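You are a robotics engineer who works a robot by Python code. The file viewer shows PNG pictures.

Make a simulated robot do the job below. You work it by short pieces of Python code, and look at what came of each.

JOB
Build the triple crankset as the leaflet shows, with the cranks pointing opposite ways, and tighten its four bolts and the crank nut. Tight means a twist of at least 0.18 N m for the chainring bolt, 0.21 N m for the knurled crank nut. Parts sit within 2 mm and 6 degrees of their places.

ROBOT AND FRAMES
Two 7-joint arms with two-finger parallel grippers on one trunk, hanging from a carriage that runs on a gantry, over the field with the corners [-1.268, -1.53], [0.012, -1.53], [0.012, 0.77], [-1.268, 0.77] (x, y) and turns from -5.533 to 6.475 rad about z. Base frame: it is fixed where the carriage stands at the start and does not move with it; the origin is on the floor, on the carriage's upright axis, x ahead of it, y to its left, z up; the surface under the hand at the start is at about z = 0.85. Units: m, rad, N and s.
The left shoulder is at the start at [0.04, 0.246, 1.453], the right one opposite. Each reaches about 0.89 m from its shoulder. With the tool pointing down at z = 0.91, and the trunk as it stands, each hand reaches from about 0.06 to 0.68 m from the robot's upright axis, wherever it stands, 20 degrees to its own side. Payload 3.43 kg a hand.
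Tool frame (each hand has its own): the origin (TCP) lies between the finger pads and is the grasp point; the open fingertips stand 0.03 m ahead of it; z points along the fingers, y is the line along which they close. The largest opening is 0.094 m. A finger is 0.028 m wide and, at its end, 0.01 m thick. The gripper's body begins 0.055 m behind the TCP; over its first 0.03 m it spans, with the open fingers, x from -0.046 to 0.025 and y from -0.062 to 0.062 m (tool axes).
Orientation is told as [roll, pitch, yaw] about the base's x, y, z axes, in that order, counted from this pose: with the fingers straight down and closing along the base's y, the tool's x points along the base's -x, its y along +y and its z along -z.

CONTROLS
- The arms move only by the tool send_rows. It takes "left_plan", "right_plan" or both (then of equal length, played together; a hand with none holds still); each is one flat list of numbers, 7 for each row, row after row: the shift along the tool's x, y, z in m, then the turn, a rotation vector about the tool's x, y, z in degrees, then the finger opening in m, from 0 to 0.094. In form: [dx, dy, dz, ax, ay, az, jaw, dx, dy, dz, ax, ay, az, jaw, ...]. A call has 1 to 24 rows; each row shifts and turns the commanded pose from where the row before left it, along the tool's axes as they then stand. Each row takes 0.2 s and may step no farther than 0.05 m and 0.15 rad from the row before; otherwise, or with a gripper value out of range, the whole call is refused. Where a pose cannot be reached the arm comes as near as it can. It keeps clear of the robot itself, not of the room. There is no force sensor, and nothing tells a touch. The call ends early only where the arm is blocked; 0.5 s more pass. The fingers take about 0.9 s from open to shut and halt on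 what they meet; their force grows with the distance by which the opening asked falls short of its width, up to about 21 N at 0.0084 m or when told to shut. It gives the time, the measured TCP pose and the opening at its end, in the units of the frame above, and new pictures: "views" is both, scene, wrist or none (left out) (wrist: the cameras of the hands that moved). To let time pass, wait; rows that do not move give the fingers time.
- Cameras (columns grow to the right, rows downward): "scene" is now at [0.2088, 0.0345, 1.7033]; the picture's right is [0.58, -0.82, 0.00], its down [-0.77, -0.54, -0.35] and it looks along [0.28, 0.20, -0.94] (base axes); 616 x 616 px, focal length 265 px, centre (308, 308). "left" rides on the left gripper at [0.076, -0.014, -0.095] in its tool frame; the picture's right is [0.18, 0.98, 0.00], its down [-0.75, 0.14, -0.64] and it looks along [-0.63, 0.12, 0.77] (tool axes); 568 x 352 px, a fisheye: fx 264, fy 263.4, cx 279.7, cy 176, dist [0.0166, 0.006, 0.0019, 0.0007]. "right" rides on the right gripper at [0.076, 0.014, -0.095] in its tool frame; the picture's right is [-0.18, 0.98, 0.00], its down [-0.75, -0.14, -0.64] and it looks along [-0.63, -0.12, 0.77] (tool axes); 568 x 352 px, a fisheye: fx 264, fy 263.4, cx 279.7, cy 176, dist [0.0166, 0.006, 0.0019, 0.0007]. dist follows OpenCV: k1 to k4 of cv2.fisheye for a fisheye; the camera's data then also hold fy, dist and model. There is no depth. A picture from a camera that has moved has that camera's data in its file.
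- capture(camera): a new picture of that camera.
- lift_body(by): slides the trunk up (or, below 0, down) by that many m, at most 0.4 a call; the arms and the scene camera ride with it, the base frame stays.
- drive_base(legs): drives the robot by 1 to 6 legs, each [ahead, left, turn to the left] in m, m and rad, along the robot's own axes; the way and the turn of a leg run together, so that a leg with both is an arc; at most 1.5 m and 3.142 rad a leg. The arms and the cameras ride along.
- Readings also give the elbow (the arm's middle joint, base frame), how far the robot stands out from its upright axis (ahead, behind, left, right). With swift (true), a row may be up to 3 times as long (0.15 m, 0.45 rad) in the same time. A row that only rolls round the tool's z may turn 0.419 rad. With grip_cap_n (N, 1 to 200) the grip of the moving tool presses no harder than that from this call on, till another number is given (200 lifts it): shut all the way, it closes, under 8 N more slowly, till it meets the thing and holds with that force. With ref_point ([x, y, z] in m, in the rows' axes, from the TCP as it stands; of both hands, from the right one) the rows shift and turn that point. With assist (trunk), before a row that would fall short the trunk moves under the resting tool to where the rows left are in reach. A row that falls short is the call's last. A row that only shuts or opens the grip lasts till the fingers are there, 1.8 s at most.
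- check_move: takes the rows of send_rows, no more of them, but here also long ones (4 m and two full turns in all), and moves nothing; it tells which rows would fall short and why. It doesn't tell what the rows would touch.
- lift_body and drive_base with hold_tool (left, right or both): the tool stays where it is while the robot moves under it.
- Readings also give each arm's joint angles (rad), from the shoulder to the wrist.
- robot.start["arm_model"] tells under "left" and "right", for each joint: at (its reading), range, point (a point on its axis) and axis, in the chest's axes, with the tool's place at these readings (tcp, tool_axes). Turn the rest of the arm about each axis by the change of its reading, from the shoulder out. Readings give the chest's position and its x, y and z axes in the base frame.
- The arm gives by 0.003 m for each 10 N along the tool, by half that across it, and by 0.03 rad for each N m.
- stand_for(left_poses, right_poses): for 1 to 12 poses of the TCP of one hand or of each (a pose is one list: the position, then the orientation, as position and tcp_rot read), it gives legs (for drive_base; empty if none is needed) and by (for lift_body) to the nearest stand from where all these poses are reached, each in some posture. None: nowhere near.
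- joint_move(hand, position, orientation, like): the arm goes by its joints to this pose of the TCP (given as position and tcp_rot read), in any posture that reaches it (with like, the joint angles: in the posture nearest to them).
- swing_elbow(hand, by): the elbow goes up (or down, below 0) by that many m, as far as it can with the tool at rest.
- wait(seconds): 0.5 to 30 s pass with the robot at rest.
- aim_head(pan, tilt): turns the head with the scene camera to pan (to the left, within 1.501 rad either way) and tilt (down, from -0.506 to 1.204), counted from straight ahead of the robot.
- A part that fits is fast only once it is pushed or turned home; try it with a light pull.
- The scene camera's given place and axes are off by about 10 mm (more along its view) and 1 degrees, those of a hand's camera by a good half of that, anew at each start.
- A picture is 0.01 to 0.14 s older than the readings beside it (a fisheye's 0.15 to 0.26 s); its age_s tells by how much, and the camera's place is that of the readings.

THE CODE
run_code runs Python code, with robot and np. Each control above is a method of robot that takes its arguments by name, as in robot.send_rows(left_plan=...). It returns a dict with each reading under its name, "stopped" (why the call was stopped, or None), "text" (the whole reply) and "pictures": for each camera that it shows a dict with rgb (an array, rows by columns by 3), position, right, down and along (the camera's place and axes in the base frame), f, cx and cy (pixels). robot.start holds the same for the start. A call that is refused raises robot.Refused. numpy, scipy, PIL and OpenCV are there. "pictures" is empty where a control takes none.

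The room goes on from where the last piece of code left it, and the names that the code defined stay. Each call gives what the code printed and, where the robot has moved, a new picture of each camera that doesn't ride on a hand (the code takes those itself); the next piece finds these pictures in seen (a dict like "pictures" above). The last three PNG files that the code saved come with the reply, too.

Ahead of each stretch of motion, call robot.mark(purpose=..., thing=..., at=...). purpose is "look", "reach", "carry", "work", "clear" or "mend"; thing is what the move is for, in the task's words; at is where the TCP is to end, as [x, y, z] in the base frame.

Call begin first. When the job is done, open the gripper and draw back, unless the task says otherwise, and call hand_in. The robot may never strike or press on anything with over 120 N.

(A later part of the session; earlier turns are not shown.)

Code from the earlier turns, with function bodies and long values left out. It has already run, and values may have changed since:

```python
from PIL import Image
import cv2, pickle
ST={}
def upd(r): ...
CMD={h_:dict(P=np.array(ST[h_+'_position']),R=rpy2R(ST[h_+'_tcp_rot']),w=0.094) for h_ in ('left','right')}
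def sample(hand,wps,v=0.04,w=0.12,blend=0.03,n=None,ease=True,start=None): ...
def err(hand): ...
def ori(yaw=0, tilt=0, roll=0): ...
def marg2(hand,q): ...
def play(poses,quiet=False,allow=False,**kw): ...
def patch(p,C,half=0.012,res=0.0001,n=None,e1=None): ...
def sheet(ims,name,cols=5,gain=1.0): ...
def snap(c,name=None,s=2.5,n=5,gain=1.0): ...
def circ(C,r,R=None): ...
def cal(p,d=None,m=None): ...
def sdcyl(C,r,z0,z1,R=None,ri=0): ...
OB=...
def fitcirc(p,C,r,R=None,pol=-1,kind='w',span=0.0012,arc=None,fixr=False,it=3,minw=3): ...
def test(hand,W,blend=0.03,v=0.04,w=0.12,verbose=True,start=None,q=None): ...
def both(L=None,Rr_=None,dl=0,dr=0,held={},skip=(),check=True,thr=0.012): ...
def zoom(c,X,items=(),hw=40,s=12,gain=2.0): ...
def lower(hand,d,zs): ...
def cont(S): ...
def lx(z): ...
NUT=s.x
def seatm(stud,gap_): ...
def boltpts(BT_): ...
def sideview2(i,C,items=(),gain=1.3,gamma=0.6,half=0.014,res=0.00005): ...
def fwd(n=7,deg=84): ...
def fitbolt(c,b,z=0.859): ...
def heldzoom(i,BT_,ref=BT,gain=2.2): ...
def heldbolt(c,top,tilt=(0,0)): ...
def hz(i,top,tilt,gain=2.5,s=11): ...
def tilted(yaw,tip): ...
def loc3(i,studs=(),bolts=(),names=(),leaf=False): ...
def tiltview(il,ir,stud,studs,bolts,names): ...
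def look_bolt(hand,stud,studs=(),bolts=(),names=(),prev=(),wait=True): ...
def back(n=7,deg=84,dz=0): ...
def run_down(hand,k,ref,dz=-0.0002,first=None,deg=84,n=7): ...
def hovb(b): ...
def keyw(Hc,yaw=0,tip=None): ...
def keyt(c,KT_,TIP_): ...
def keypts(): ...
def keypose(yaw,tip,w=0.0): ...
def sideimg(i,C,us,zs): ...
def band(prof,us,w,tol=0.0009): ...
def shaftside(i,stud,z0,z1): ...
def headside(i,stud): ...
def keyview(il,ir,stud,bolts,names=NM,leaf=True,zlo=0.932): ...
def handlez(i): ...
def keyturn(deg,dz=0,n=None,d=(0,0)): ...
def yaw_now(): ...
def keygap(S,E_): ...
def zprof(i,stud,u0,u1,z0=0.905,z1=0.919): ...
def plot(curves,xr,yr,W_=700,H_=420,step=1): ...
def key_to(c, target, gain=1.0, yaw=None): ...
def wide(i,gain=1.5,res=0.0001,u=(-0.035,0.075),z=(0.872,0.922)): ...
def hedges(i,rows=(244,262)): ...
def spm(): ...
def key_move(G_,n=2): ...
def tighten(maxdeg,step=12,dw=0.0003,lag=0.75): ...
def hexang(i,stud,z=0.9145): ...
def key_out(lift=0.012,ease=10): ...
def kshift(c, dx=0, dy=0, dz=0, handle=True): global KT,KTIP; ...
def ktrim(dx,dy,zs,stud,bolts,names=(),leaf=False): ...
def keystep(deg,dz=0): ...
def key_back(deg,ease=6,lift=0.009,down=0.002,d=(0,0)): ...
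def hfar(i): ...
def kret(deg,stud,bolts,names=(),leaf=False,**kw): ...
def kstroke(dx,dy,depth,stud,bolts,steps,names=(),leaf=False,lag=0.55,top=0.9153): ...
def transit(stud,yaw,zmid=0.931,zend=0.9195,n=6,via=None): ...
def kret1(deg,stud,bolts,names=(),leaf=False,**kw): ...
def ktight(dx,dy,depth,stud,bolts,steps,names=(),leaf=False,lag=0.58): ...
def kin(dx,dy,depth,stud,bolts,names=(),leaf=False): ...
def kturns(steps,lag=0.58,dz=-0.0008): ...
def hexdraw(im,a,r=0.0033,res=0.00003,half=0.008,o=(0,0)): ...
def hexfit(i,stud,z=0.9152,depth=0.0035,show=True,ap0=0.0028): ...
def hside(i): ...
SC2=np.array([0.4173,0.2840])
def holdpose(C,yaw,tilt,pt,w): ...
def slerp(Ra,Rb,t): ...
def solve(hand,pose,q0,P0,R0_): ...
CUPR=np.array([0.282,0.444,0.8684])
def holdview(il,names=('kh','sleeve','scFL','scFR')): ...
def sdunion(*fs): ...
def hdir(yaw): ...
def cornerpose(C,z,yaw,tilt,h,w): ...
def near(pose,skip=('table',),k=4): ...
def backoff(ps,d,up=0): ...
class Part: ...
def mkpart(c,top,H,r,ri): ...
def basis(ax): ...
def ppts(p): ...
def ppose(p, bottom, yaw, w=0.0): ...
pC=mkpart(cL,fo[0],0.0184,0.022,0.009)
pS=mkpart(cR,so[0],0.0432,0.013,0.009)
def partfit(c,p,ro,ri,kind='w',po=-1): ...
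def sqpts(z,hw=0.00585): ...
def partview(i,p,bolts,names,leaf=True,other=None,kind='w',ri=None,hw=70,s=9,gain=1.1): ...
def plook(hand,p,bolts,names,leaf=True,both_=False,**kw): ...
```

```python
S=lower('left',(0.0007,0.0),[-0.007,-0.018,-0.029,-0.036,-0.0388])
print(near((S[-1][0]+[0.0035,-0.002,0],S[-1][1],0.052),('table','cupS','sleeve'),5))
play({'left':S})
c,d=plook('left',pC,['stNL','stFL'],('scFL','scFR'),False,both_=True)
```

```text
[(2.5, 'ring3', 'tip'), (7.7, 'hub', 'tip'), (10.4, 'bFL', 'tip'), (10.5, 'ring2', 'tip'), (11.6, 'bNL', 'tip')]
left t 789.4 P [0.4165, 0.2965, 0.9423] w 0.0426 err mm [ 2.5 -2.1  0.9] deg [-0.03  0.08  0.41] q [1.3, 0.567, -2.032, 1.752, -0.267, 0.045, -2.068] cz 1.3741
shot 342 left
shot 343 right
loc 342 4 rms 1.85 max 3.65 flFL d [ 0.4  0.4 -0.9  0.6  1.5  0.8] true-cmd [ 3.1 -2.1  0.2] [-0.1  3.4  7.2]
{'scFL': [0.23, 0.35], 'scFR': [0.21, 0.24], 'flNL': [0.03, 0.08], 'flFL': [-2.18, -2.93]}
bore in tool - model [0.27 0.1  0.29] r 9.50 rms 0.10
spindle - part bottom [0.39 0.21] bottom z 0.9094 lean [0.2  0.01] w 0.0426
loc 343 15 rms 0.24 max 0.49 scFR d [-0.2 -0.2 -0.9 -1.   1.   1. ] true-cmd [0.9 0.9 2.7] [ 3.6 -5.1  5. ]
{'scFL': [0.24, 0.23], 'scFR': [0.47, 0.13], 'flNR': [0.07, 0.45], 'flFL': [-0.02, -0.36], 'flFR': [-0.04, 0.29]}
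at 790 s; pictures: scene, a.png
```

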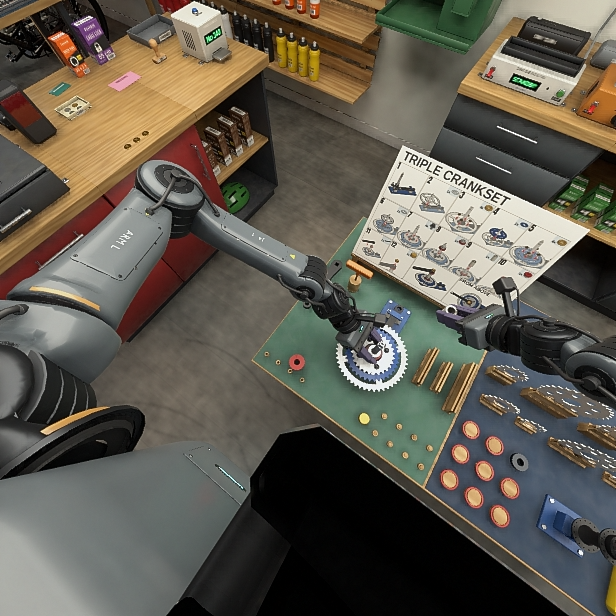

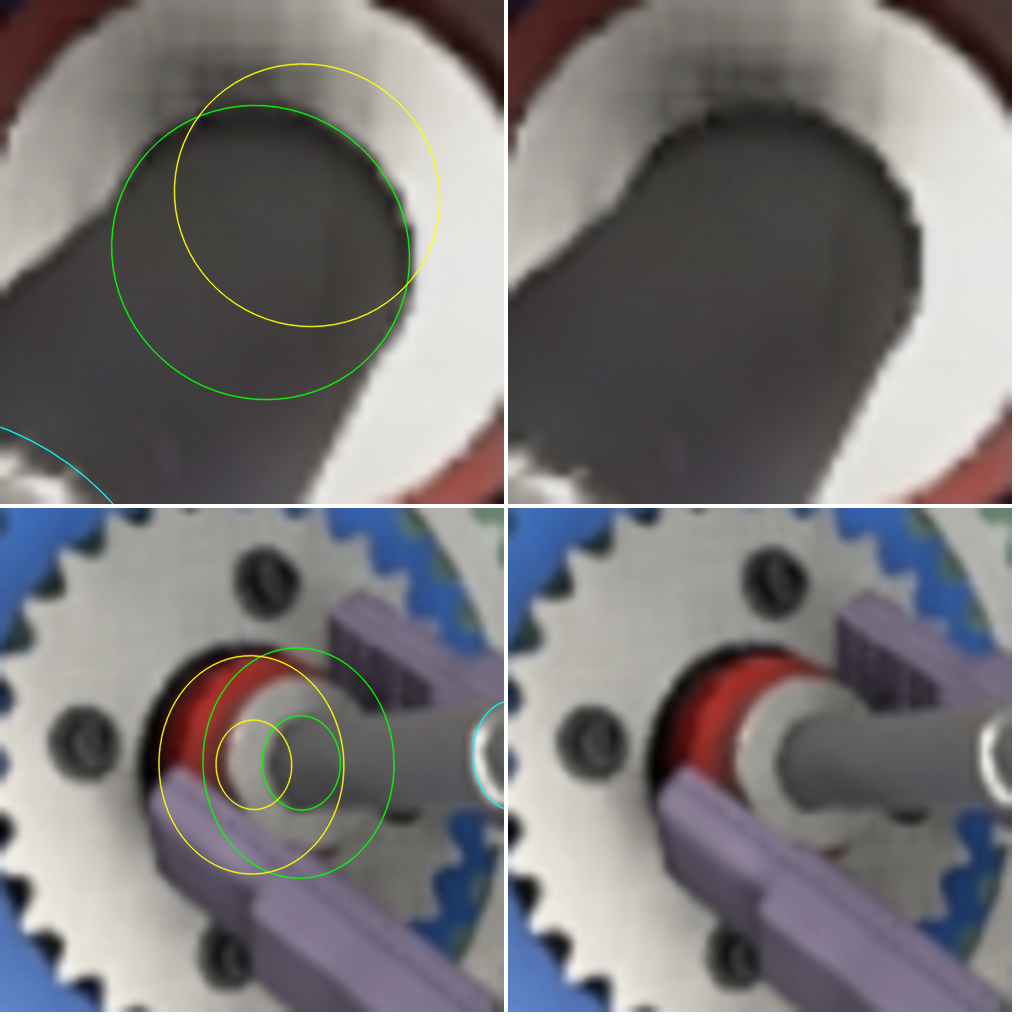

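```python
c=cal(327)
f=fitcirc(c,CUPR,0.022,None,-1,'red',0.003); print(f)
f2=fitcirc(c,f[0],0.0093,None,1,'red',0.002); print(f2)
ims=[]
for i in (327,324):
    c=cal(i); im=patch(c,(0.27,0.45,0.862),0.09,0.0003).copy()
    for y in np.arange(0.38,0.54,0.02): v=int((0.09-(y-0.45))/0.0003); cv2.line(im,(v,590),(v,600),(255,255,0),1); cv2.putText(im,'%.2f'%y,(v-15,585),0,0.4,(255,255,0),1)
    for x in np.arange(0.22,0.34,0.02): v=int((0.09-(x-0.27))/0.0003); cv2.line(im,(0,v),(10,v),(255,255,0),1); cv2.putText(im,'%.2f'%x,(12,v+4),0,0.4,(255,255,0),1)
    ims.append(im)
sheet(ims,'a.png',2)
```

```text
(array([0.282 , 0.4425, 0.8684]), np.float64(0.021974799167102724), 0.0001756520038489756)
(array([0.282 , 0.4427, 0.8684]), np.float64(0.008418727597054941), 0.0001409235591611708)
at 790 s; pictures: a.png
```

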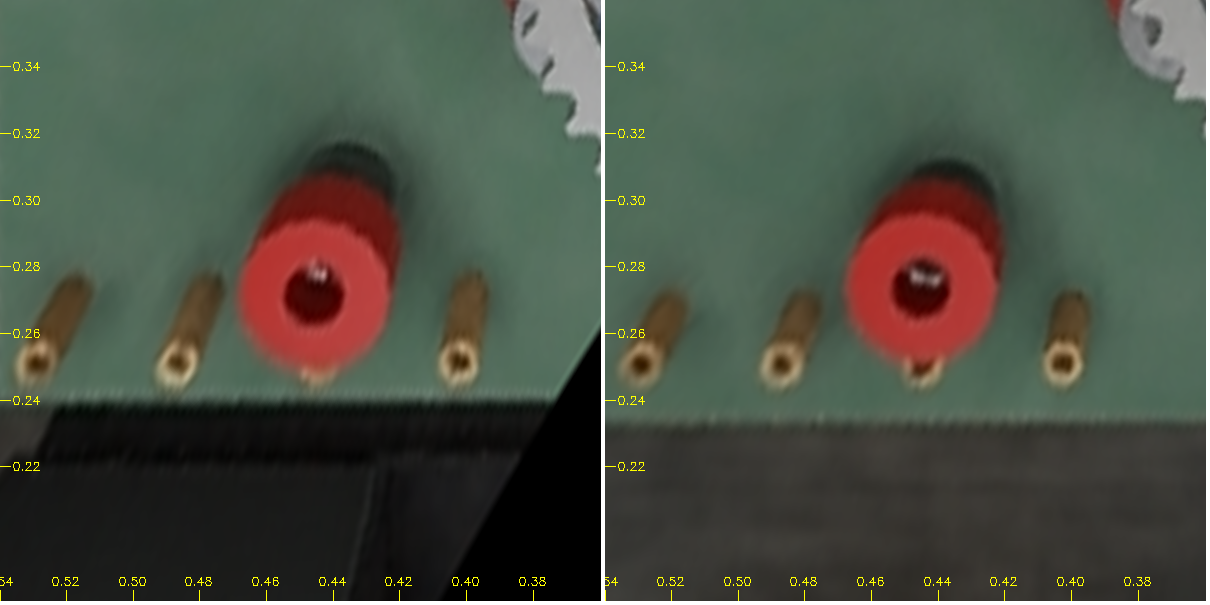

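```python
CUPR=np.array([0.282,0.4426,0.8684])
for k,y in enumerate((0.402,0.444,0.486,0.528)): OB['bpeg%d'%k]=sdcyl(np.array([0.2515,y]),0.0065,0.85,0.8625)
OB['cupR']=sdunion(sdcyl(CUPR,0.022,0.8589,0.8684),sdcyl(CUPR,0.0168,0.85,0.8684))
OB['cupS']=sdunion(sdcyl(SC2,0.022,0.909,0.9185),sdcyl(SC2,0.0168,0.909,0.9274)); OB.pop('sleeve')
for yw in (-200,-208,-216):
    G2=cornerpose(CUPR,0.854,yw,-37,-0.004,0.054); q=solve('left',G2,np.array(ST['left_joint angles']),CMD['left']['P'],CMD['left']['R'])
    print(yw,near(G2,('table','cupR'),3),near((G2[0],G2[1],0.044),('table','cupR'),1),'m%.2f'%marg2('left',q).min(),np.round(q,2))
G2=cornerpose(CUPR,0.854,-210,-35,-0.004,0.056); H2=backoff(G2,0.030,0.010)
cl=CMD['left']; P0=cl['P']-[0,0,0.0006]; R0_=cl['R']; zt=R0_[:,2]
SL=[(P0,R0_,0.0),(P0,R0_,0.053)]
WL=[(P0-zt*0.02+[0,0,0.004],R0_,0.053),(P0-zt*0.065+[0,0,0.008],R0_,0.054),(np.array([0.33,0.43,0.98]),ori(-232,-38),0.056),backoff(G2,0.05,0.03),H2]
SL+=sample('left',WL,v=0.028,w=0.11,blend=0.02,start=cont(SL))
eR=np.array([0.001,0.0015,0.003])
WR=[ppose(pS,np.r_[0.47,0.25,1.038]-eR,240),ppose(pS,np.r_[SC2,1.038]-eR,240),ppose(pS,np.r_[SC2,1.028]-eR,240)]
SR=sample('right',WR,v=0.026,w=0.1,blend=0.012)
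PS=both(SL,SR,dr=len(SL)-len(SR),held={'right':ppts(pS)},skip=('table',),thr=0.012)
print([near((p[0]+[0.003,-0.002,0],p[1],p[2]),k=2) for p in SL[1:6]])
test('left',WL); test('right',WR);
```

```text
-200 [(5.3, 'bpeg0', 'tip'), (17.4, 'bpeg1', 'tip'), (21.3, 'bpeg2', 'finger')] [(10.0, 'bpeg0', 'tip')] m0.29 [ 0.07  0.9  -1.4   2.22  0.68 -0.93 -2.62]
-208 [(6.2, 'bpeg0', 'tip'), (13.7, 'bpeg1', 'tip'), (24.4, 'bpeg2', 'tip')] [(10.8, 'bpeg1', 'tip')] m0.28 [ 0.2   0.99 -1.49  2.23  0.46 -0.87 -2.47]
-216 [(6.8, 'bpeg0', 'tip'), (10.1, 'bpeg1', 'tip'), (28.0, 'bpeg2', 'finger')] [(7.8, 'bpeg1', 'tip')] m0.28 [ 0.19  1.04 -1.4   2.23  0.23 -0.78 -2.42]
left 16 rows; near: {'spindle': (-0.0077, 'tip', 1), 'hub': (0.0009, 'tip', 1), 'cupS': (-0.009, 'tip', 1), 'ring3': (0.0019, 'tip', 2), 'ring2': (0.0099, 'tip', 2), 'bNL': (0.0098, 'tip', 2), 'bFL': (0.0084, 'tip', 2)}
right 16 rows; near: {'thread': (0.0091, 'held', 16)}
every row is in reach
[[(1.9, 'ring3', 'tip'), (4.5, 'cupS', 'tip')], [(7.9, 'cupS', 'tip'), (11.9, 'bFL', 'tip')], [(19.8, 'spindle', 'tip'), (27.1, 'bFL', 'tip')], [(31.6, 'spindle', 'tip'), (34.1, 'square', 'tip')], [(44.4, 'spindle', 'tip'), (48.0, 'square', 'tip')]]
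q 13 end [ 0.89  1.   -2.24  2.36  0.57 -0.97 -2.23] minmarg 0.05 at 10 maxstep 0.31 J7 [-2.27 -1.83]
o 13 end [ 0.03  1.06 -1.26  2.36  0.32 -0.93 -2.49] minmarg 0.04 at 10 maxstep 0.42 J7 [-2.54 -2.01]
o.1 13 end [ 0.26  1.08 -1.52  2.36  0.39 -0.94 -2.42] minmarg 0.05 at 10 maxstep 0.32 J7 [-2.43 -1.92]
q 6 end [ 1.58  0.75 -1.92  2.22 -0.63 -0.4  -1.38] minmarg 0.29 at 4 maxstep 0.10 J7 [-1.62 -1.36]
o 6 end [ 1.35  0.79 -1.65  2.21 -0.8  -0.43 -1.44] minmarg 0.30 at 4 maxstep 0.10 J7 [-1.67 -1.41]
o.1 6 end [ 1.36  0.79 -1.66  2.21 -0.8  -0.43 -1.44] minmarg 0.30 at 4 maxstep 0.10 J7 [-1.64 -1.42]
at 790 s; pictures: scene
```

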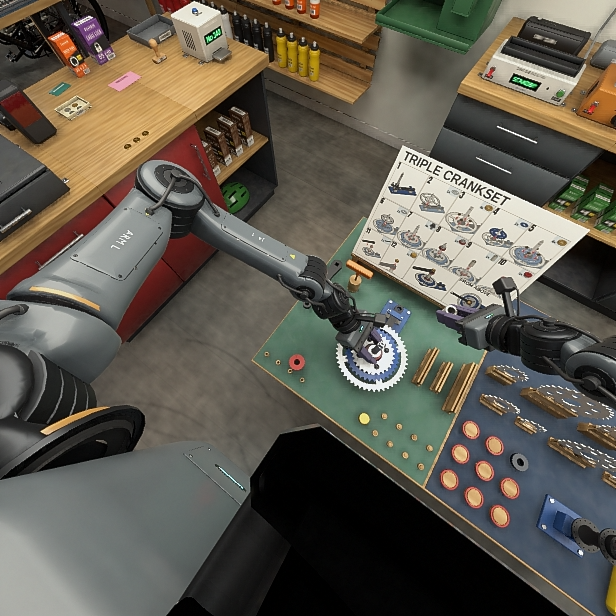

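```python
G2=cornerpose(CUPR,0.854,-212,-25,-0.008,0.056); H2=backoff(G2,0.022,0.012); print(near(G2,('table','cupR'),3))
SL=[(P0,R0_,0.0),(P0,R0_,0.053)]
WL=[(P0-zt*0.02+[0,0,0.004],R0_,0.053),(P0-zt*0.06+[0,0,0.004],R0_,0.054),(np.array([0.335,0.42,0.965]),ori(-232,-32),0.056),backoff(G2,0.035,0.025),H2]
SL+=sample('left',WL,v=0.028,w=0.11,blend=0.02,start=cont(SL))
PS=both(SL,SR,dr=len(SL)-len(SR),held={'right':ppts(pS)},skip=('table',),thr=0.012)
Q=test('left',WL)
if min(marg2('left',q).min() for q in Q[1])>0.12:
    robot.mark(purpose='clear',thing='lower bearing cup',at=list(np.round(SL[4][0],4)))
    play({'left':SL[:2]})
    robot.mark(purpose='carry',thing='sleeve',at=list(np.round(SR[-1][0],4)))
    play({k:v[2:] for k,v in PS.items()}); upd(robot.wait(seconds=0.5)); pl=snap('left'); pr=snap('right')
    Image.fromarray(np.vstack([pl['rgb'][::-1,::-1],pr['rgb'][::-1,::-1]])).resize((1136,1408),Image.BICUBIC).save('b.png')
    c,d=partview(pr['id'],pS,['stFL','stFR','stNR','stNL'],('scFL','scFR'),True)
```

```text
[(5.6, 'bpeg0', 'tip'), (12.5, 'bpeg1', 'tip'), (28.3, 'bpeg2', 'tip')]
left 16 rows; near: {'spindle': (-0.0077, 'tip', 1), 'hub': (0.0009, 'tip', 1), 'cupS': (-0.009, 'tip', 1), 'ring3': (0.0019, 'tip', 2), 'ring2': (0.0099, 'tip', 2), 'bNL': (0.0098, 'tip', 2), 'bFL': (0.0084, 'tip', 2)}
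right 16 rows; near: {'thread': (0.0091, 'held', 16)}
every row is in reach
q 13 end [ 1.18  0.89 -2.17  2.34 -0.37 -1.   -1.33] minmarg 0.12 at 10 maxstep 0.13 J7 [-2.07 -1.26]
o 13 end [ 0.22  0.99 -1.12  2.34 -0.59 -1.06 -1.75] minmarg 0.13 at 10 maxstep 0.17 J7 [-2.21 -1.55]
o.1 13 end [ 0.36  1.01 -1.27  2.34 -0.56 -1.05 -1.69] minmarg 0.13 at 10 maxstep 0.14 J7 [-2.13 -1.54]
left t 790.7 P [0.4168, 0.2982, 0.9405] w 0.0528 err mm [ 2.8 -0.4 -0.3] deg [-0.04  0.16  0.33] q [1.299, 0.567, -2.033, 1.749, -0.267, 0.047, -2.07] cz 1.374
left t 794.1 P [0.2694, 0.4503, 0.9199] w 0.0558 err mm [ 2.1 -1.5  0.9] deg [0.12 0.29 0.6 ] q [1.189, 0.866, -2.164, 2.337, -0.429, -1.002, -1.264] cz 1.3711
right t 794.1 P [0.4102, 0.2731, 1.0701] w 0.0248 err mm [1.  2.4 2.6] deg [ 0.25 -0.34  0.23] q [1.59, 0.747, -1.936, 2.222, -0.62, -0.4, -1.379] cz 1.3711
shot 344 left
shot 345 right
loc 345 15 rms 0.30 max 1.04 flNR d [-0.9 -0.9 -0.9 -0.9  2.2 -0.3] true-cmd [0.7 2.3 1.7] [ 4.3 -3.6  3.2]
{'scFL': [-0.03, 0.15], 'scFR': [0.08, 0.25], 'flNR': [0.75, 0.72], 'flFL': [-0.06, -0.2]}
bore in tool - model [0.01 0.19 0.  ] r 8.80 rms 0.09
spindle - part bottom [ 0.22 -1.03] bottom z 1.0268 lean [-0.21 -0.25] w 0.0248
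at 795 s; pictures: scene, b.png, a.png
```

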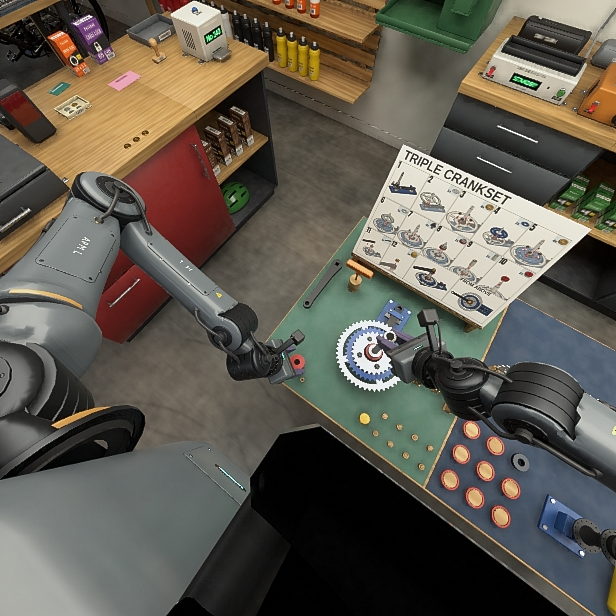

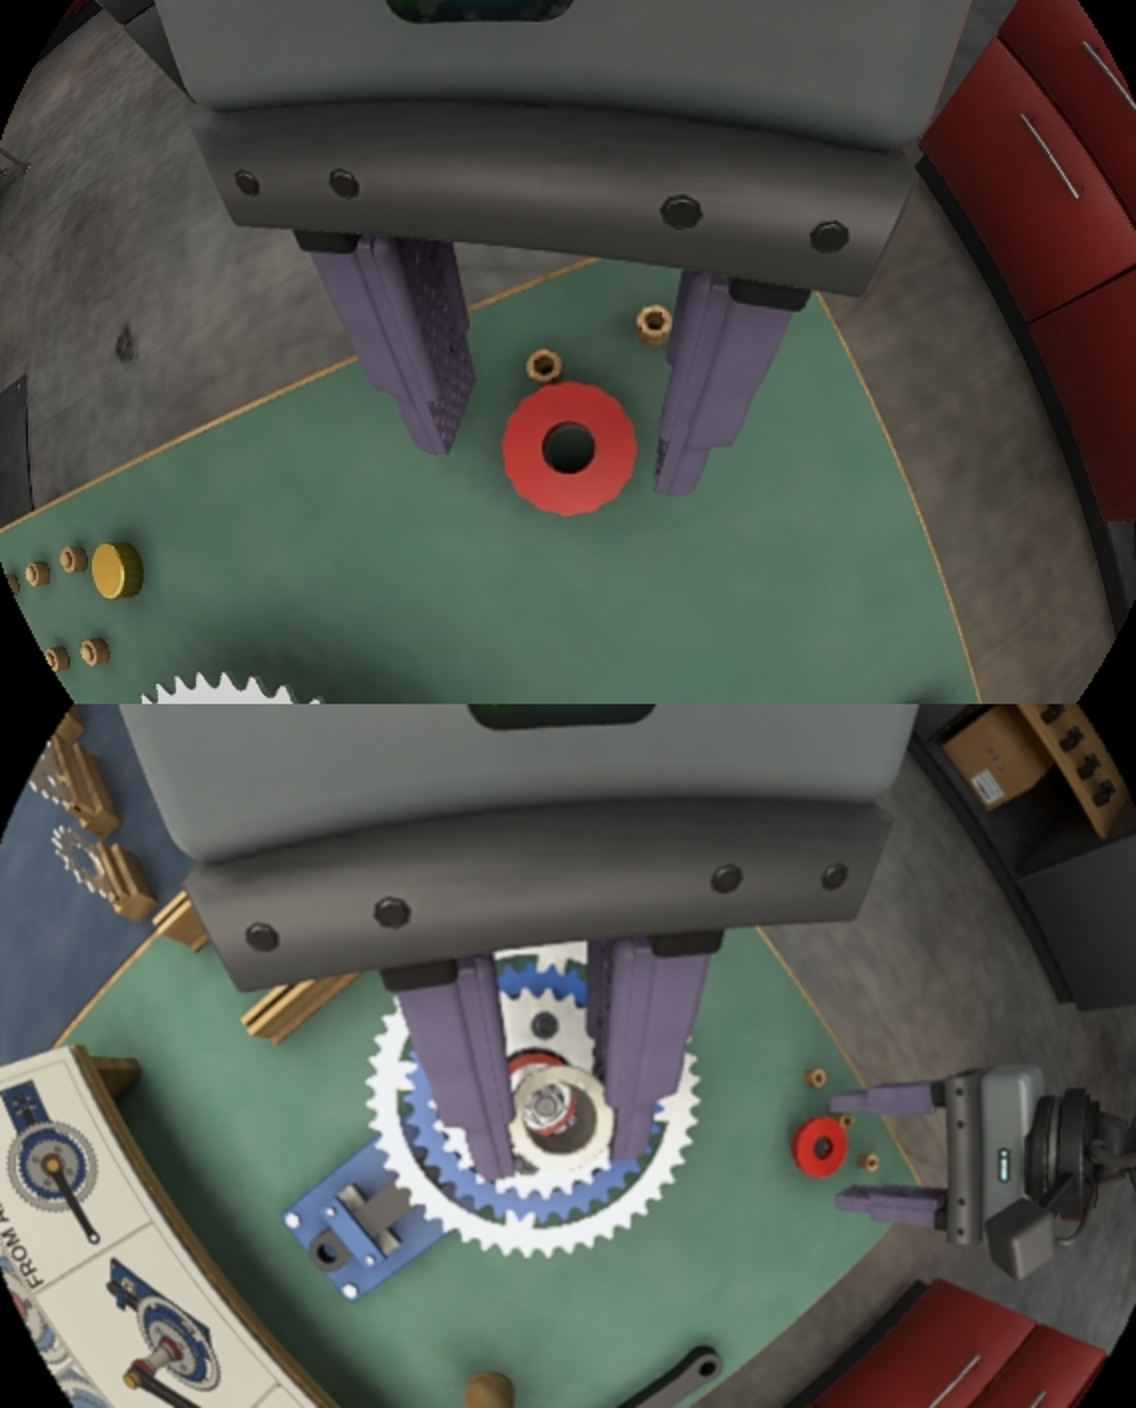

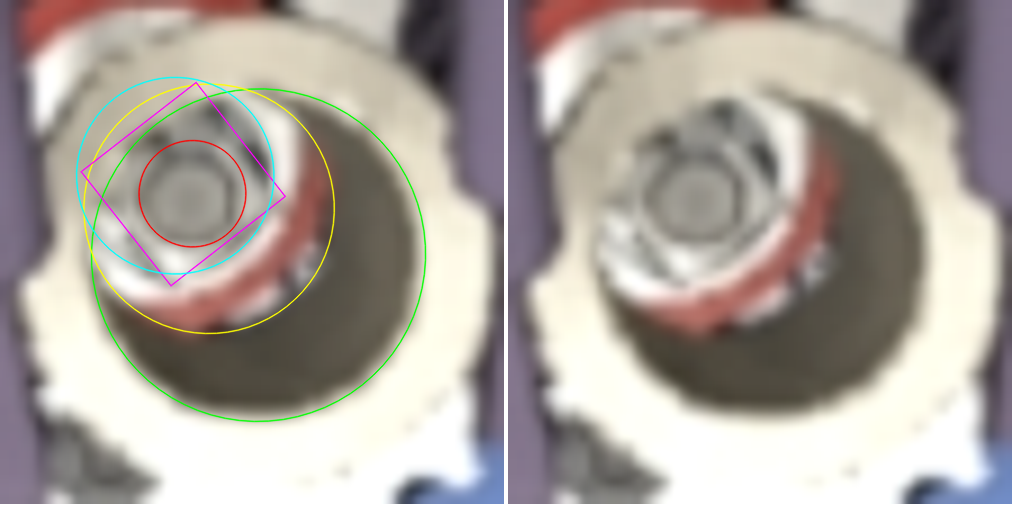

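```python
cL=cal(344); f=fitcirc(cL,CUPR,0.022,None,-1,'red',0.003); f2=fitcirc(cL,f[0],0.009,None,1,'red',0.002); print(f,f2)
eL=cL['P']-CMD['left']['P']; print(eL)
CUPR=np.r_[f2[0][:2],0.8684]; G2=cornerpose(CUPR,0.854,-212,-25,-0.008,0.054)
SL=sample('left',[(G2[0]-eL,G2[1],G2[2])],n=4); SR=lower('right',(0.0004,-0.0005),[-0.003,-0.008,-0.014,-0.017])
PS=both(SL,SR,held={'right':ppts(pS)},thr=0.008,check=False)
play(PS)
c,d=plook('right',pS,['stFL','stNR'],('scFL','scFR'))
pl=snap('left'); cL=cal(pl['id']); f2=fitcirc(cL,CUPR,0.009,None,1,'red',0.002); X=cL['P']+cL['R']@[-0.014,0,0.03]; C=f2[0]
print('left corner z %.4f h %.1f y %.1f'%(X[2],(X-C)@hdir(-212)*1000,(X-C)@cL['R'][:,1]*1000),f2)
```

```text
(array([0.2824, 0.4429, 0.8684]), np.float64(0.02195231407414304), 0.0001593639825885194) (array([0.2825, 0.4429, 0.8684]), np.float64(0.008539851809728776), 9.634654219763336e-05)
[ 0.0021 -0.0019  0.0003]
left 4 rows; near: {'cupR': (0.004, 'tip', 4), 'bpeg0': (0.0074, 'tip', 3), 'table': (0.0037, 'tip', 4)}
right 4 rows; near: {'thread': (0.0018, 'tip', 4), 'square': (0.0038, 'held', 4)}
left t 796.1 P [0.2773, 0.4475, 0.8878] w 0.054 err mm [ 3.7 -1.5  1. ] deg [0.13 0.21 0.11] q [1.143, 0.831, -2.201, 2.241, -0.283, -0.969, -1.388] cz 1.3711
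right t 796.1 P [0.4106, 0.2721, 1.0517] w 0.0248 err mm [1.  1.9 1.2] deg [ 0.25 -0.34  0.23] q [1.552, 0.745, -1.95, 2.197, -0.581, -0.415, -1.429] cz 1.3711
shot 346 right
loc 346 10 rms 0.23 max 0.57 flFL d [ 0.  -1.1 -0.3 -1.   0.7 -0.1] true-cmd [1.1 1.4 1.8] [ 3.6 -5.5  4.3]
{'scFL': [0.01, 0.03], 'scFR': [0.15, 0.19], 'flNR': [-0.04, 0.34], 'flFL': [0.44, -0.35]}
bore in tool - model [0.03 0.18 0.03] r 8.80 rms 0.09
spindle - part bottom [-0.68  0.42] bottom z 1.0099 lean [-0.31 -0.21] w 0.0248
shot 347 left
left corner z 0.8545 h -8.4 y -0.1 (array([0.2832, 0.4423, 0.8684]), np.float64(0.008623319375850532), 6.670140654471103e-05)
at 797 s; pictures: scene, a.png
```

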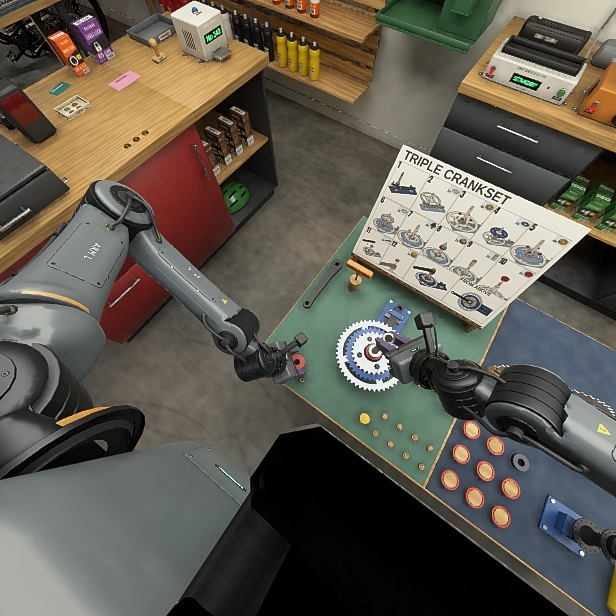

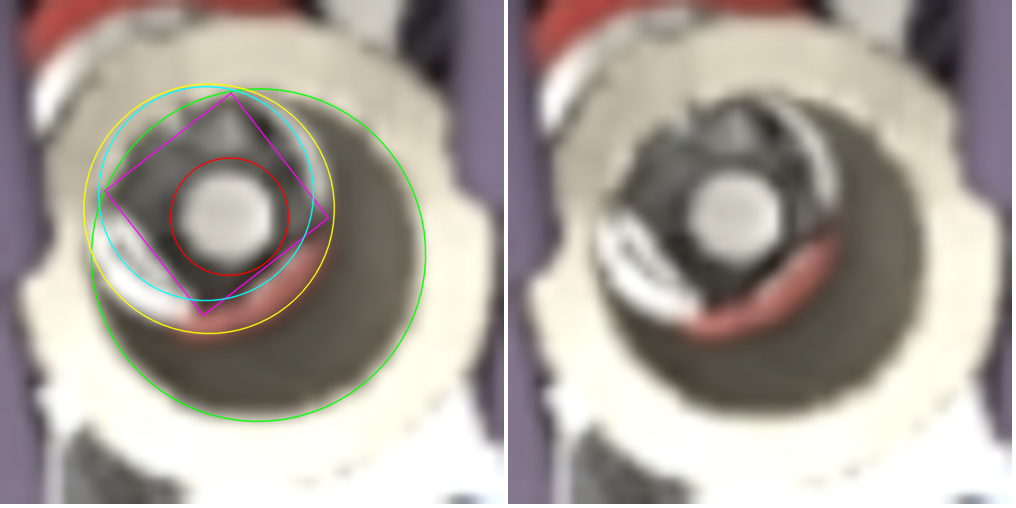

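```python
play({'right':lower('right',(-0.00045,0.0003),[-0.002,-0.0065]),'left':[(CMD['left']['P'],CMD['left']['R'],0.048),(CMD['left']['P'],CMD['left']['R'],0.0)]})
if err('right')[0][2]<4.0: play({'right':lower('right',(0,0),[-0.004,-0.008])})
c,d=plook('right',pS,['stFL','stNR'],('scFL','scFR'))
pl=snap('left'); cL=cal(pl['id']); f2=fitcirc(cL,C,0.009,None,1,'red',0.002); f=fitcirc(cL,C,0.022,None,-1,'red',0.002); print(f,f2,ST['left_width'])
pR=mkpart(cL,f2[0],0.0184,0.022,0.009); print(pR.top,pR.ax)
it=[(circ(f2[0],f2[1]),(0,255,0)),(circ(f2[0],0.022),(0,255,0)),(circ(f2[0]-[0,0,0.0184],0.009),(255,255,0))]
sheet([zoom(cL,f2[0],it,130,5,1.0),zoom(cL,f2[0],[],130,5,1.0)],'b.png',2)
```

```text
right t 797.9 P [0.4091, 0.2735, 1.0464] w 0.0248 err mm [-0.   3.   2.4] deg [ 0.25 -0.34  0.23] q [1.534, 0.74, -1.955, 2.187, -0.567, -0.424, -1.445] cz 1.3711
left t 797.9 P [0.2774, 0.4475, 0.8879] w 0.0427 err mm [ 3.8 -1.5  1.1] deg [0.13 0.21 0.11] q [1.143, 0.831, -2.199, 2.241, -0.284, -0.97, -1.388] cz 1.3711
right t 798.8 P [0.4113, 0.2733, 1.0381] w 0.0248 err mm [2.2 2.8 2.1] deg [ 0.33 -0.33  0.15] q [1.515, 0.738, -1.963, 2.171, -0.546, -0.429, -1.47] cz 1.3711
shot 348 right
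loc 348 5 rms 0.24 max 0.34 scFR d [-0.5 -1.2 -1.2 -1.2  1.9 -1.8] true-cmd [2.3 1.7 1.1] [ 4.7 -3.5  3.5]
{'scFL': [0.05, 0.23], 'scFR': [0.1, 0.33], 'flFL': [0.11, -0.12]}
bore in tool - model [0.   0.18 0.  ] r 8.81 rms 0.10
spindle - part bottom [-1.37 -0.23] bottom z 0.9947 lean [-0.2  -0.27] w 0.0248
shot 349 left
(array([0.2831, 0.4421, 0.8684]), np.float64(0.02189329739894063), 0.00016550099155498806) (array([0.2831, 0.4422, 0.8684]), np.float64(0.0086095947894147), 5.25556377926038e-05) 0.0427
[-0.0006  0.0003  0.0208] [ 0.4178 -0.0004 -0.9085]
at 799 s; pictures: scene, a.png, b.png
```

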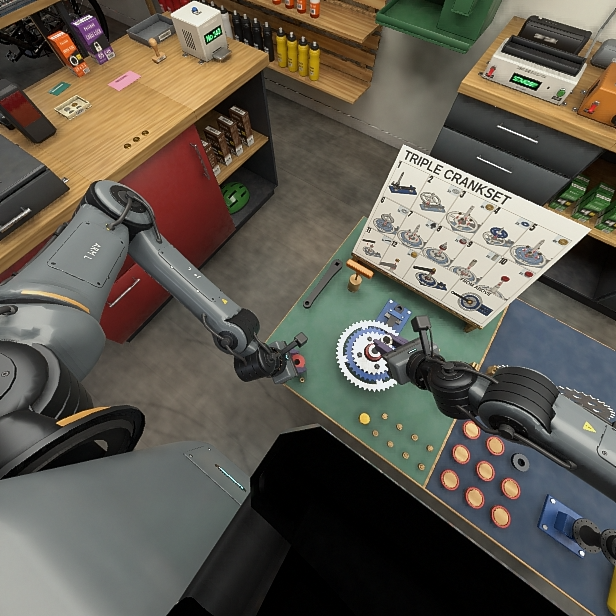

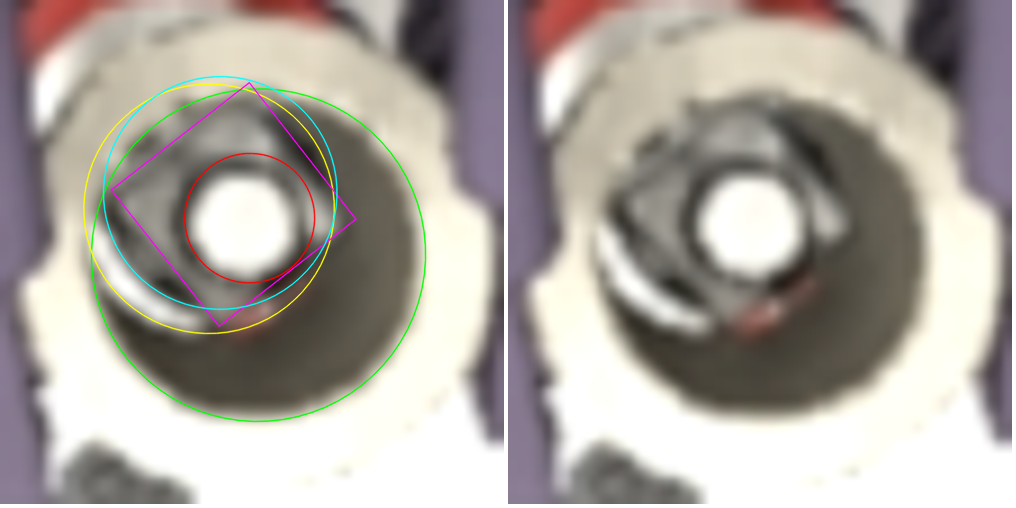

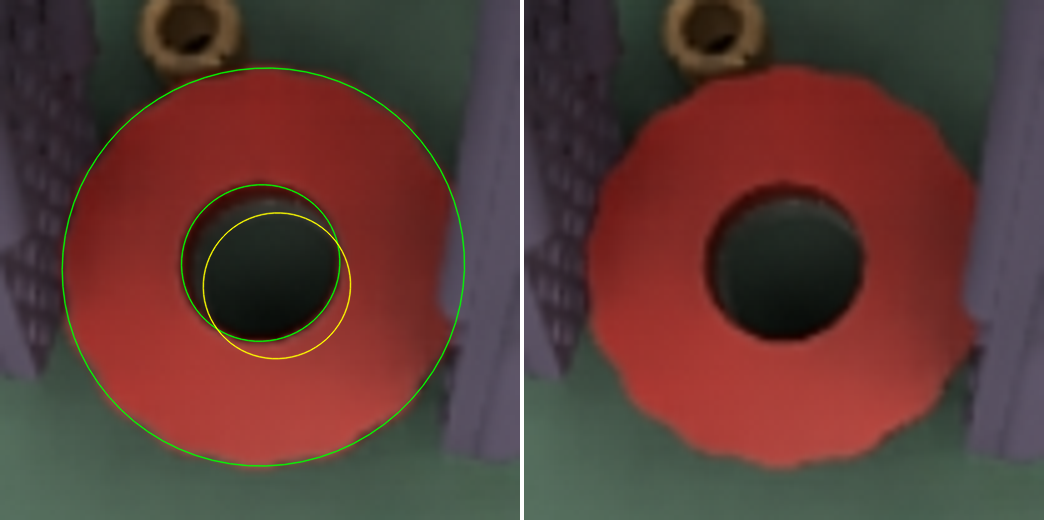

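```python
play({'right':lower('right',(-0.0008,-0.00015),[-0.0005,-0.0035,-0.007])})
c,d=plook('right',pS,['stFL','stNR'],('scFL','scFR'))
```

```text
right t 800.1 P [0.4096, 0.2732, 1.0305] w 0.0248 err mm [1.3 2.8 1.5] deg [ 0.16 -0.5   0.09] q [1.496, 0.737, -1.969, 2.166, -0.529, -0.442, -1.491] cz 1.3711
shot 350 right
loc 350 6 rms 0.33 max 0.69 flNR d [-0.5 -1.2 -1.1 -0.9  2.1  0.4] true-cmd [1.4 1.9 1.2] [ 3.  -5.4  3.1]
{'scFL': [-0.04, 0.09], 'scFR': [-0.01, 0.15], 'flNR': [0.24, 0.64], 'flFL': [0.19, -0.22]}
bore in tool - model [-0.03  0.19 -0.02] r 8.80 rms 0.08
spindle - part bottom [ 0.24 -0.25] bottom z 0.9878 lean [-0.31 -0.17] w 0.0248
at 801 s; pictures: scene, a.png
```

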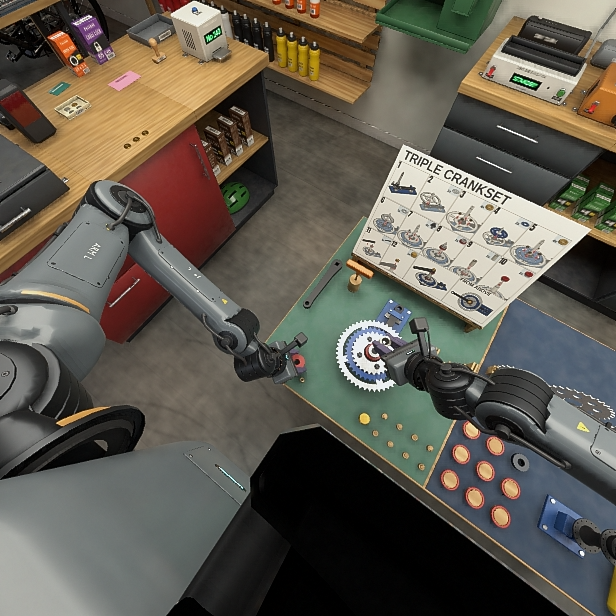

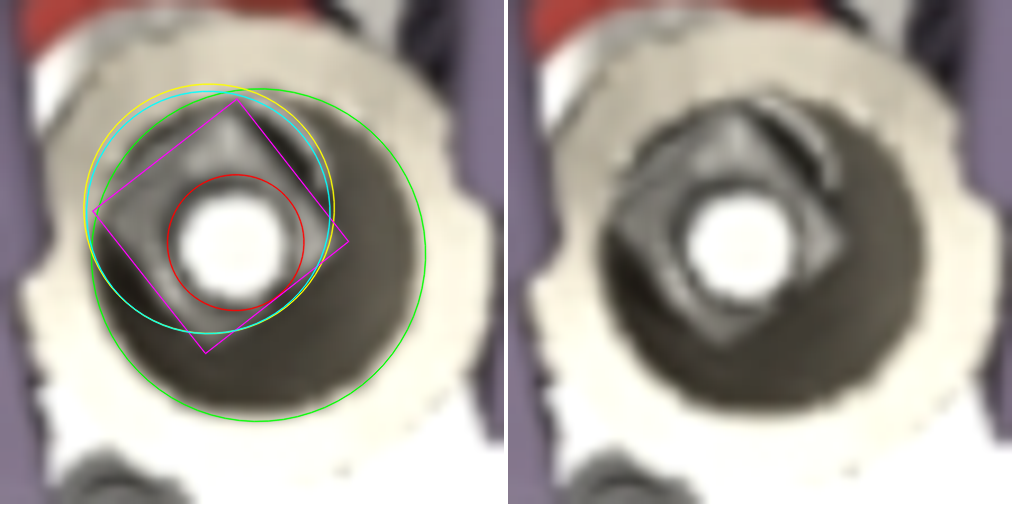

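```python
play({'right':lower('right',(0.0001,-0.0001),[-0.005,-0.014,-0.025,-0.031])})
c,d=plook('right',pS,['stFL','stNR'],('scFL','scFR'),False)
if np.linalg.norm(d[:2])<0.0015 and abs(d[2]-0.9568)<0.002:
    dz=d[2]-0.9274+0.0004
    play({'right':lower('right',d[:2]*0.6,[-0.006,-0.016,-dz+0.004,-dz])})
    c,d=plook('right',pS,['stFL','stNR'],('scFL','scFR'),False)
```

```text
right t 801.7 P [0.4099, 0.2731, 0.9994] w 0.0248 err mm [1.5 2.8 1.4] deg [ 0.43 -0.49  0.08] q [1.426, 0.726, -1.993, 2.112, -0.454, -0.456, -1.576] cz 1.3711
shot 351 right
loc 351 4 rms 0.23 max 0.38 flNR d [-0.3 -0.8  0.1 -0.4  0.6  0.5] true-cmd [1.1 1.7 1.9] [ 5.1 -6.3  3.4]
{'scFL': [-0.15, 0.03], 'scFR': [0.0, 0.12], 'flNR': [0.26, 0.29], 'flFL': [-0.1, -0.15]}
bore in tool - model [0.03 0.2  0.02] r 8.91 rms 0.12
spindle - part bottom [ 0.41 -0.03] bottom z 0.9575 lean [-0.36 -0.29] w 0.0248
right t 803.3 P [0.4106, 0.2732, 0.9722] w 0.0248 err mm [1.9 2.9 4.7] deg [ 0.55 -0.4   0.3 ] q [1.363, 0.712, -2.014, 2.054, -0.384, -0.456, -1.651] cz 1.3713
shot 352 right
loc 352 4 rms 0.31 max 0.53 flNR d [-1.2 -1.2 -0.3 -0.5  1.4  0.5] true-cmd [1.2 1.6 4.5] [ 9.4 -5.5  5.4]
{'scFL': [-0.14, 0.13], 'scFR': [-0.12, 0.17], 'flNR': [0.32, 0.42], 'flFL': [-0.11, -0.12]}
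bore in tool - model [0.06 0.05 0.04] r 9.31 rms 0.17
spindle - part bottom [ 0.1  -0.06] bottom z 0.9296 lean [-0.32 -0.54] w 0.0248
at 804 s; pictures: scene, a.png
```

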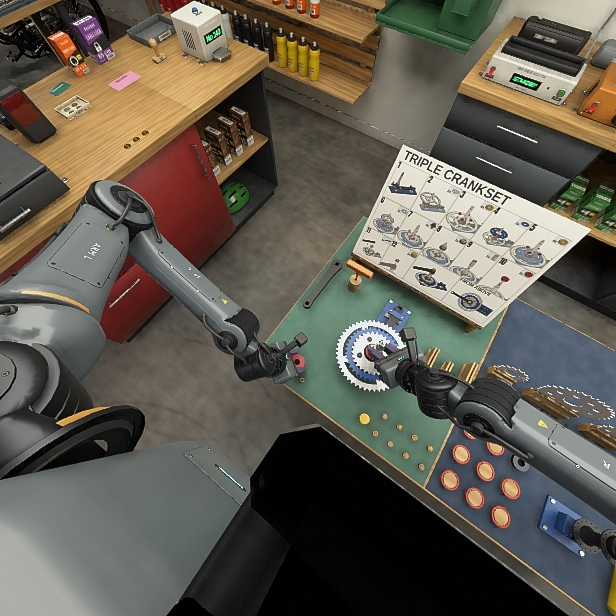

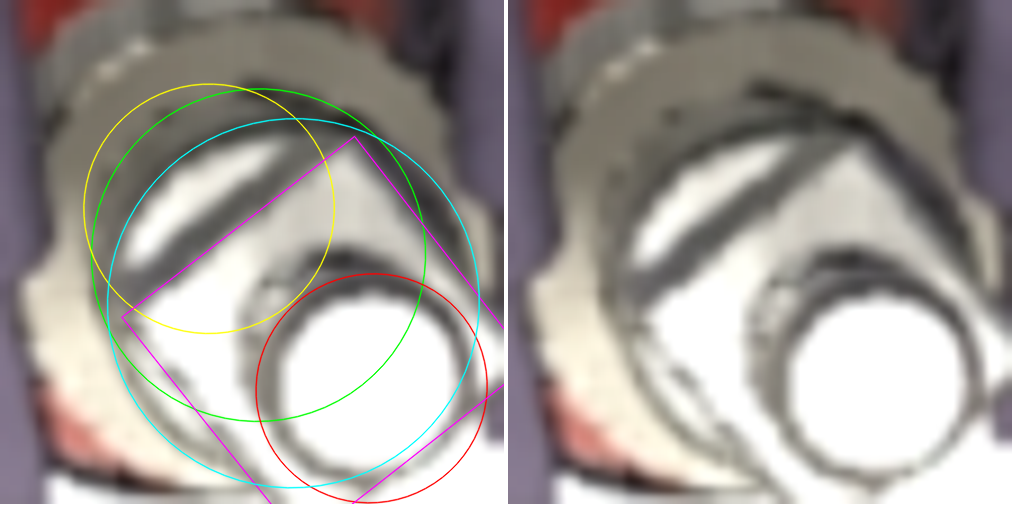

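```python
OB['sleeve']=sdcyl(SC2,0.013,0.928,0.973); OB.pop('cupR')
cr=CMD['right']; P0=cr['P']+[0,0,0.0015]; R0_=cr['R']; zt=R0_[:,2]
SR0=[(P0,R0_,0.0),(P0,R0_,0.038)]
for YN in (300,315,328):
    HN=(np.r_[NUT[:2],0.925],ori(YN),0.04)
    WR=[(P0-zt*0.02+[0,0,0.002],R0_,0.04),(P0-zt*0.058,R0_,0.04),(np.array([0.33,0.20,0.985]),ori(275,-15),0.04),(np.r_[NUT[:2]+[0.006,-0.003],0.95],ori(YN-6),0.04),HN]
    Q=test('right',WR); print(YN,near((np.r_[NUT[:2],0.8815],ori(YN),0.038),('table','nut'),2))
SR=SR0+sample('right',WR,v=0.028,w=0.12,blend=0.02,start=cont(SR0))
cl=CMD['left']; eL=np.array([0.0045,-0.002,0.0])
WL=[(cl['P']+[0.002,0,0.025],cl['R'],0.0),ppose(pR,(0.33,0.40,0.96),-222),ppose(pR,np.r_[0.39,0.33,1.036]-eL,-234),ppose(pR,np.r_[SC2,1.036]-eL,-236),ppose(pR,np.r_[SC2,1.028]-eL,-236)]
test('left',WL); SL=sample('left',WL,v=0.028,w=0.1,blend=0.015)
PS=both(SL,SR,dl=len(SR)-len(SL),held={'left':ppts(pR)},skip=('table',),thr=0.012); print(len(SL),len(SR))
```

```text
q 14 end [ 1.52  0.31 -2.22  2.16 -1.02 -0.4  -1.91] minmarg 0.30 at 2 maxstep 0.10 J7 [-1.91 -1.61]
o 14 end [ 1.43  0.37 -2.12  2.16 -1.12 -0.43 -1.94] minmarg 0.30 at 11 maxstep 0.19 J7 [-1.94 -1.7 ]
o.1 14 end [ 1.45  0.35 -2.14  2.16 -1.1  -0.42 -1.93] minmarg 0.30 at 11 maxstep 0.12 J7 [-1.93 -1.65]
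300 [(8.5, 'peg3', 'tip'), (31.6, 'ring1', 'finger')]
q 16 end [ 1.54  0.29 -2.24  2.17 -1.   -0.39 -2.16] minmarg 0.30 at 2 maxstep 0.08 J7 [-2.16 -1.61]
o 16 end [ 1.45  0.36 -2.14  2.16 -1.1  -0.42 -2.19] minmarg 0.30 at 13 maxstep 0.19 J7 [-2.19 -1.7 ]
o.1 16 end [ 1.45  0.35 -2.15  2.16 -1.1  -0.42 -2.19] minmarg 0.30 at 2 maxstep 0.12 J7 [-2.19 -1.65]
315 [(3.8, 'peg3', 'tip'), (29.7, 'ring1', 'finger')]
q 17 end [ 1.55  0.28 -2.26  2.17 -0.98 -0.38 -2.38] minmarg 0.30 at 14 maxstep 0.09 J7 [-2.38 -1.61]
o 17 end [ 1.47  0.35 -2.16  2.16 -1.08 -0.42 -2.41] minmarg 0.30 at 14 maxstep 0.19 J7 [-2.41 -1.69]
o.1 17 end [ 1.45  0.35 -2.15  2.16 -1.1  -0.42 -2.42] minmarg 0.30 at 2 maxstep 0.12 J7 [-2.42 -1.65]
328 [(5.5, 'peg3', 'tip'), (30.8, 'ring1', 'finger')]
q 9 end [ 1.56  0.42 -1.76  2.05 -1.04 -0.35 -1.01] minmarg 0.16 at 2 maxstep 0.28 J7 [-1.33 -0.89]
o 9 end [ 1.68  0.39 -1.91  2.06 -0.92 -0.31 -0.96] minmarg 0.16 at 3 maxstep 0.37 J7 [-1.41 -0.88]
o.1 9 end [ 1.68  0.39 -1.9   2.06 -0.92 -0.31 -0.96] minmarg 0.16 at 2 maxstep 0.32 J7 [-1.37 -0.89]
left 19 rows; near: {'bpeg1': (0.0005, 'held', 1)}
right 19 rows; near: {'spindle': (-0.0079, 'tip', 1), 'cupS': (0.0083, 'tip', 1), 'square': (0.0071, 'finger', 1), 'sleeve': (-0.0124, 'tip', 1)}
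every row is in reach
12 19
at 804 s; pictures: scene
```

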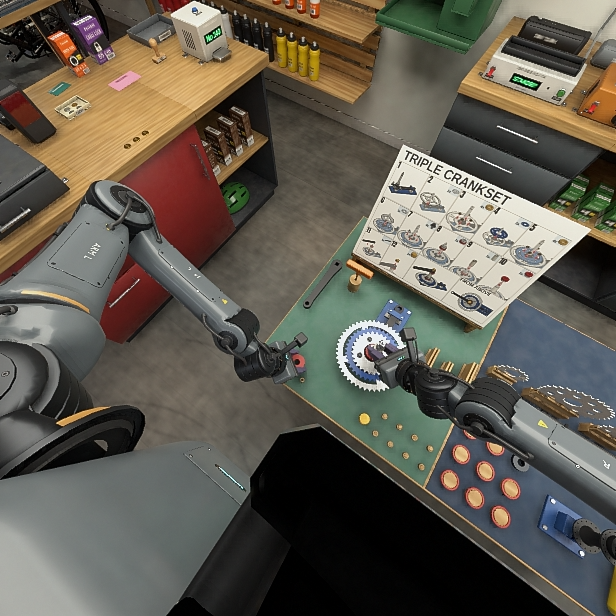

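```python
YN=335; HN=(np.r_[NUT[:2]-[0.001,0.002],0.922],ori(YN),0.04)
WR=[(P0-zt*0.02+[0,0,0.002],R0_,0.04),(P0-zt*0.058,R0_,0.04),(np.array([0.33,0.20,0.985]),ori(278,-15),0.04),(np.r_[NUT[:2]+[0.006,-0.004],0.95],ori(YN-6),0.04),HN]
SR=SR0+sample('right',WR,v=0.028,w=0.125,blend=0.02,start=cont(SR0))
PS=both(SL,SR,dl=len(SR)-len(SL),held={'left':ppts(pR)},skip=('table',),thr=0.012)
robot.mark(purpose='clear',thing='sleeve',at=list(np.round(SR[5][0],4)))
play({'right':SR0})
robot.mark(purpose='carry',thing='upper bearing cup',at=list(np.round(SL[-1][0],4)))
play({k:v[2:] for k,v in PS.items()}); upd(robot.wait(seconds=0.5)); pl=snap('left'); pr=snap('right')
Image.fromarray(np.vstack([pl['rgb'][::-1,::-1],pr['rgb'][::-1,::-1]])).resize((1136,1408),Image.BICUBIC).save('b.png')
c,d=partview(pl['id'],pR,['stFL','stFR','stNR','stNL'],('scFL','scFR'),True,kind='red',ri=0.0086)
```

```text
left 20 rows; near: {'bpeg1': (0.0005, 'held', 1)}
right 20 rows; near: {'spindle': (-0.0079, 'tip', 1), 'cupS': (0.0083, 'tip', 1), 'square': (0.0071, 'finger', 1), 'sleeve': (-0.0124, 'tip', 1)}
every row is in reach
right t 804.6 P [0.4101, 0.2702, 0.9704] w 0.0382 err mm [ 1.4 -0.1  1.4] deg [0.19 0.01 0.26] q [1.367, 0.71, -2.012, 2.051, -0.396, -0.449, -1.642] cz 1.371
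left t 808.7 P [0.4124, 0.2893, 1.0648] w 0.0427 err mm [ 3.9 -3.6 -0.8] deg [0.03 0.36 0.33] q [1.58, 0.4, -1.772, 2.032, -1.033, -0.326, -0.993] cz 1.3671
right t 808.7 P [0.2674, 0.2115, 0.9226] w 0.0402 err mm [2.3 2.9 0.6] deg [ 0.1  -0.05  0.31] q [1.574, 0.278, -2.281, 2.176, -0.949, -0.379, -2.503] cz 1.3671
shot 353 left
shot 354 right
loc 353 7 rms 1.02 max 2.66 flFL d [ 0.2 -0.1 -0.1 -0.  -0.2  0.8] true-cmd [ 4.  -3.1 -0.2] [1.  5.3 7.2]
{'scFL': [-0.04, 0.02], 'scFR': [-0.04, 0.07], 'flFL': [2.33, 1.27], 'flFR': [-0.27, -0.32]}
bore in tool - model [ 0.11 -0.03  0.05] r 8.67 rms 0.08
spindle - part bottom [0.63 0.99] bottom z 1.0278 lean [ 0.31 -0.06] w 0.0427
at 809 s; pictures: scene, b.png, a.png
```

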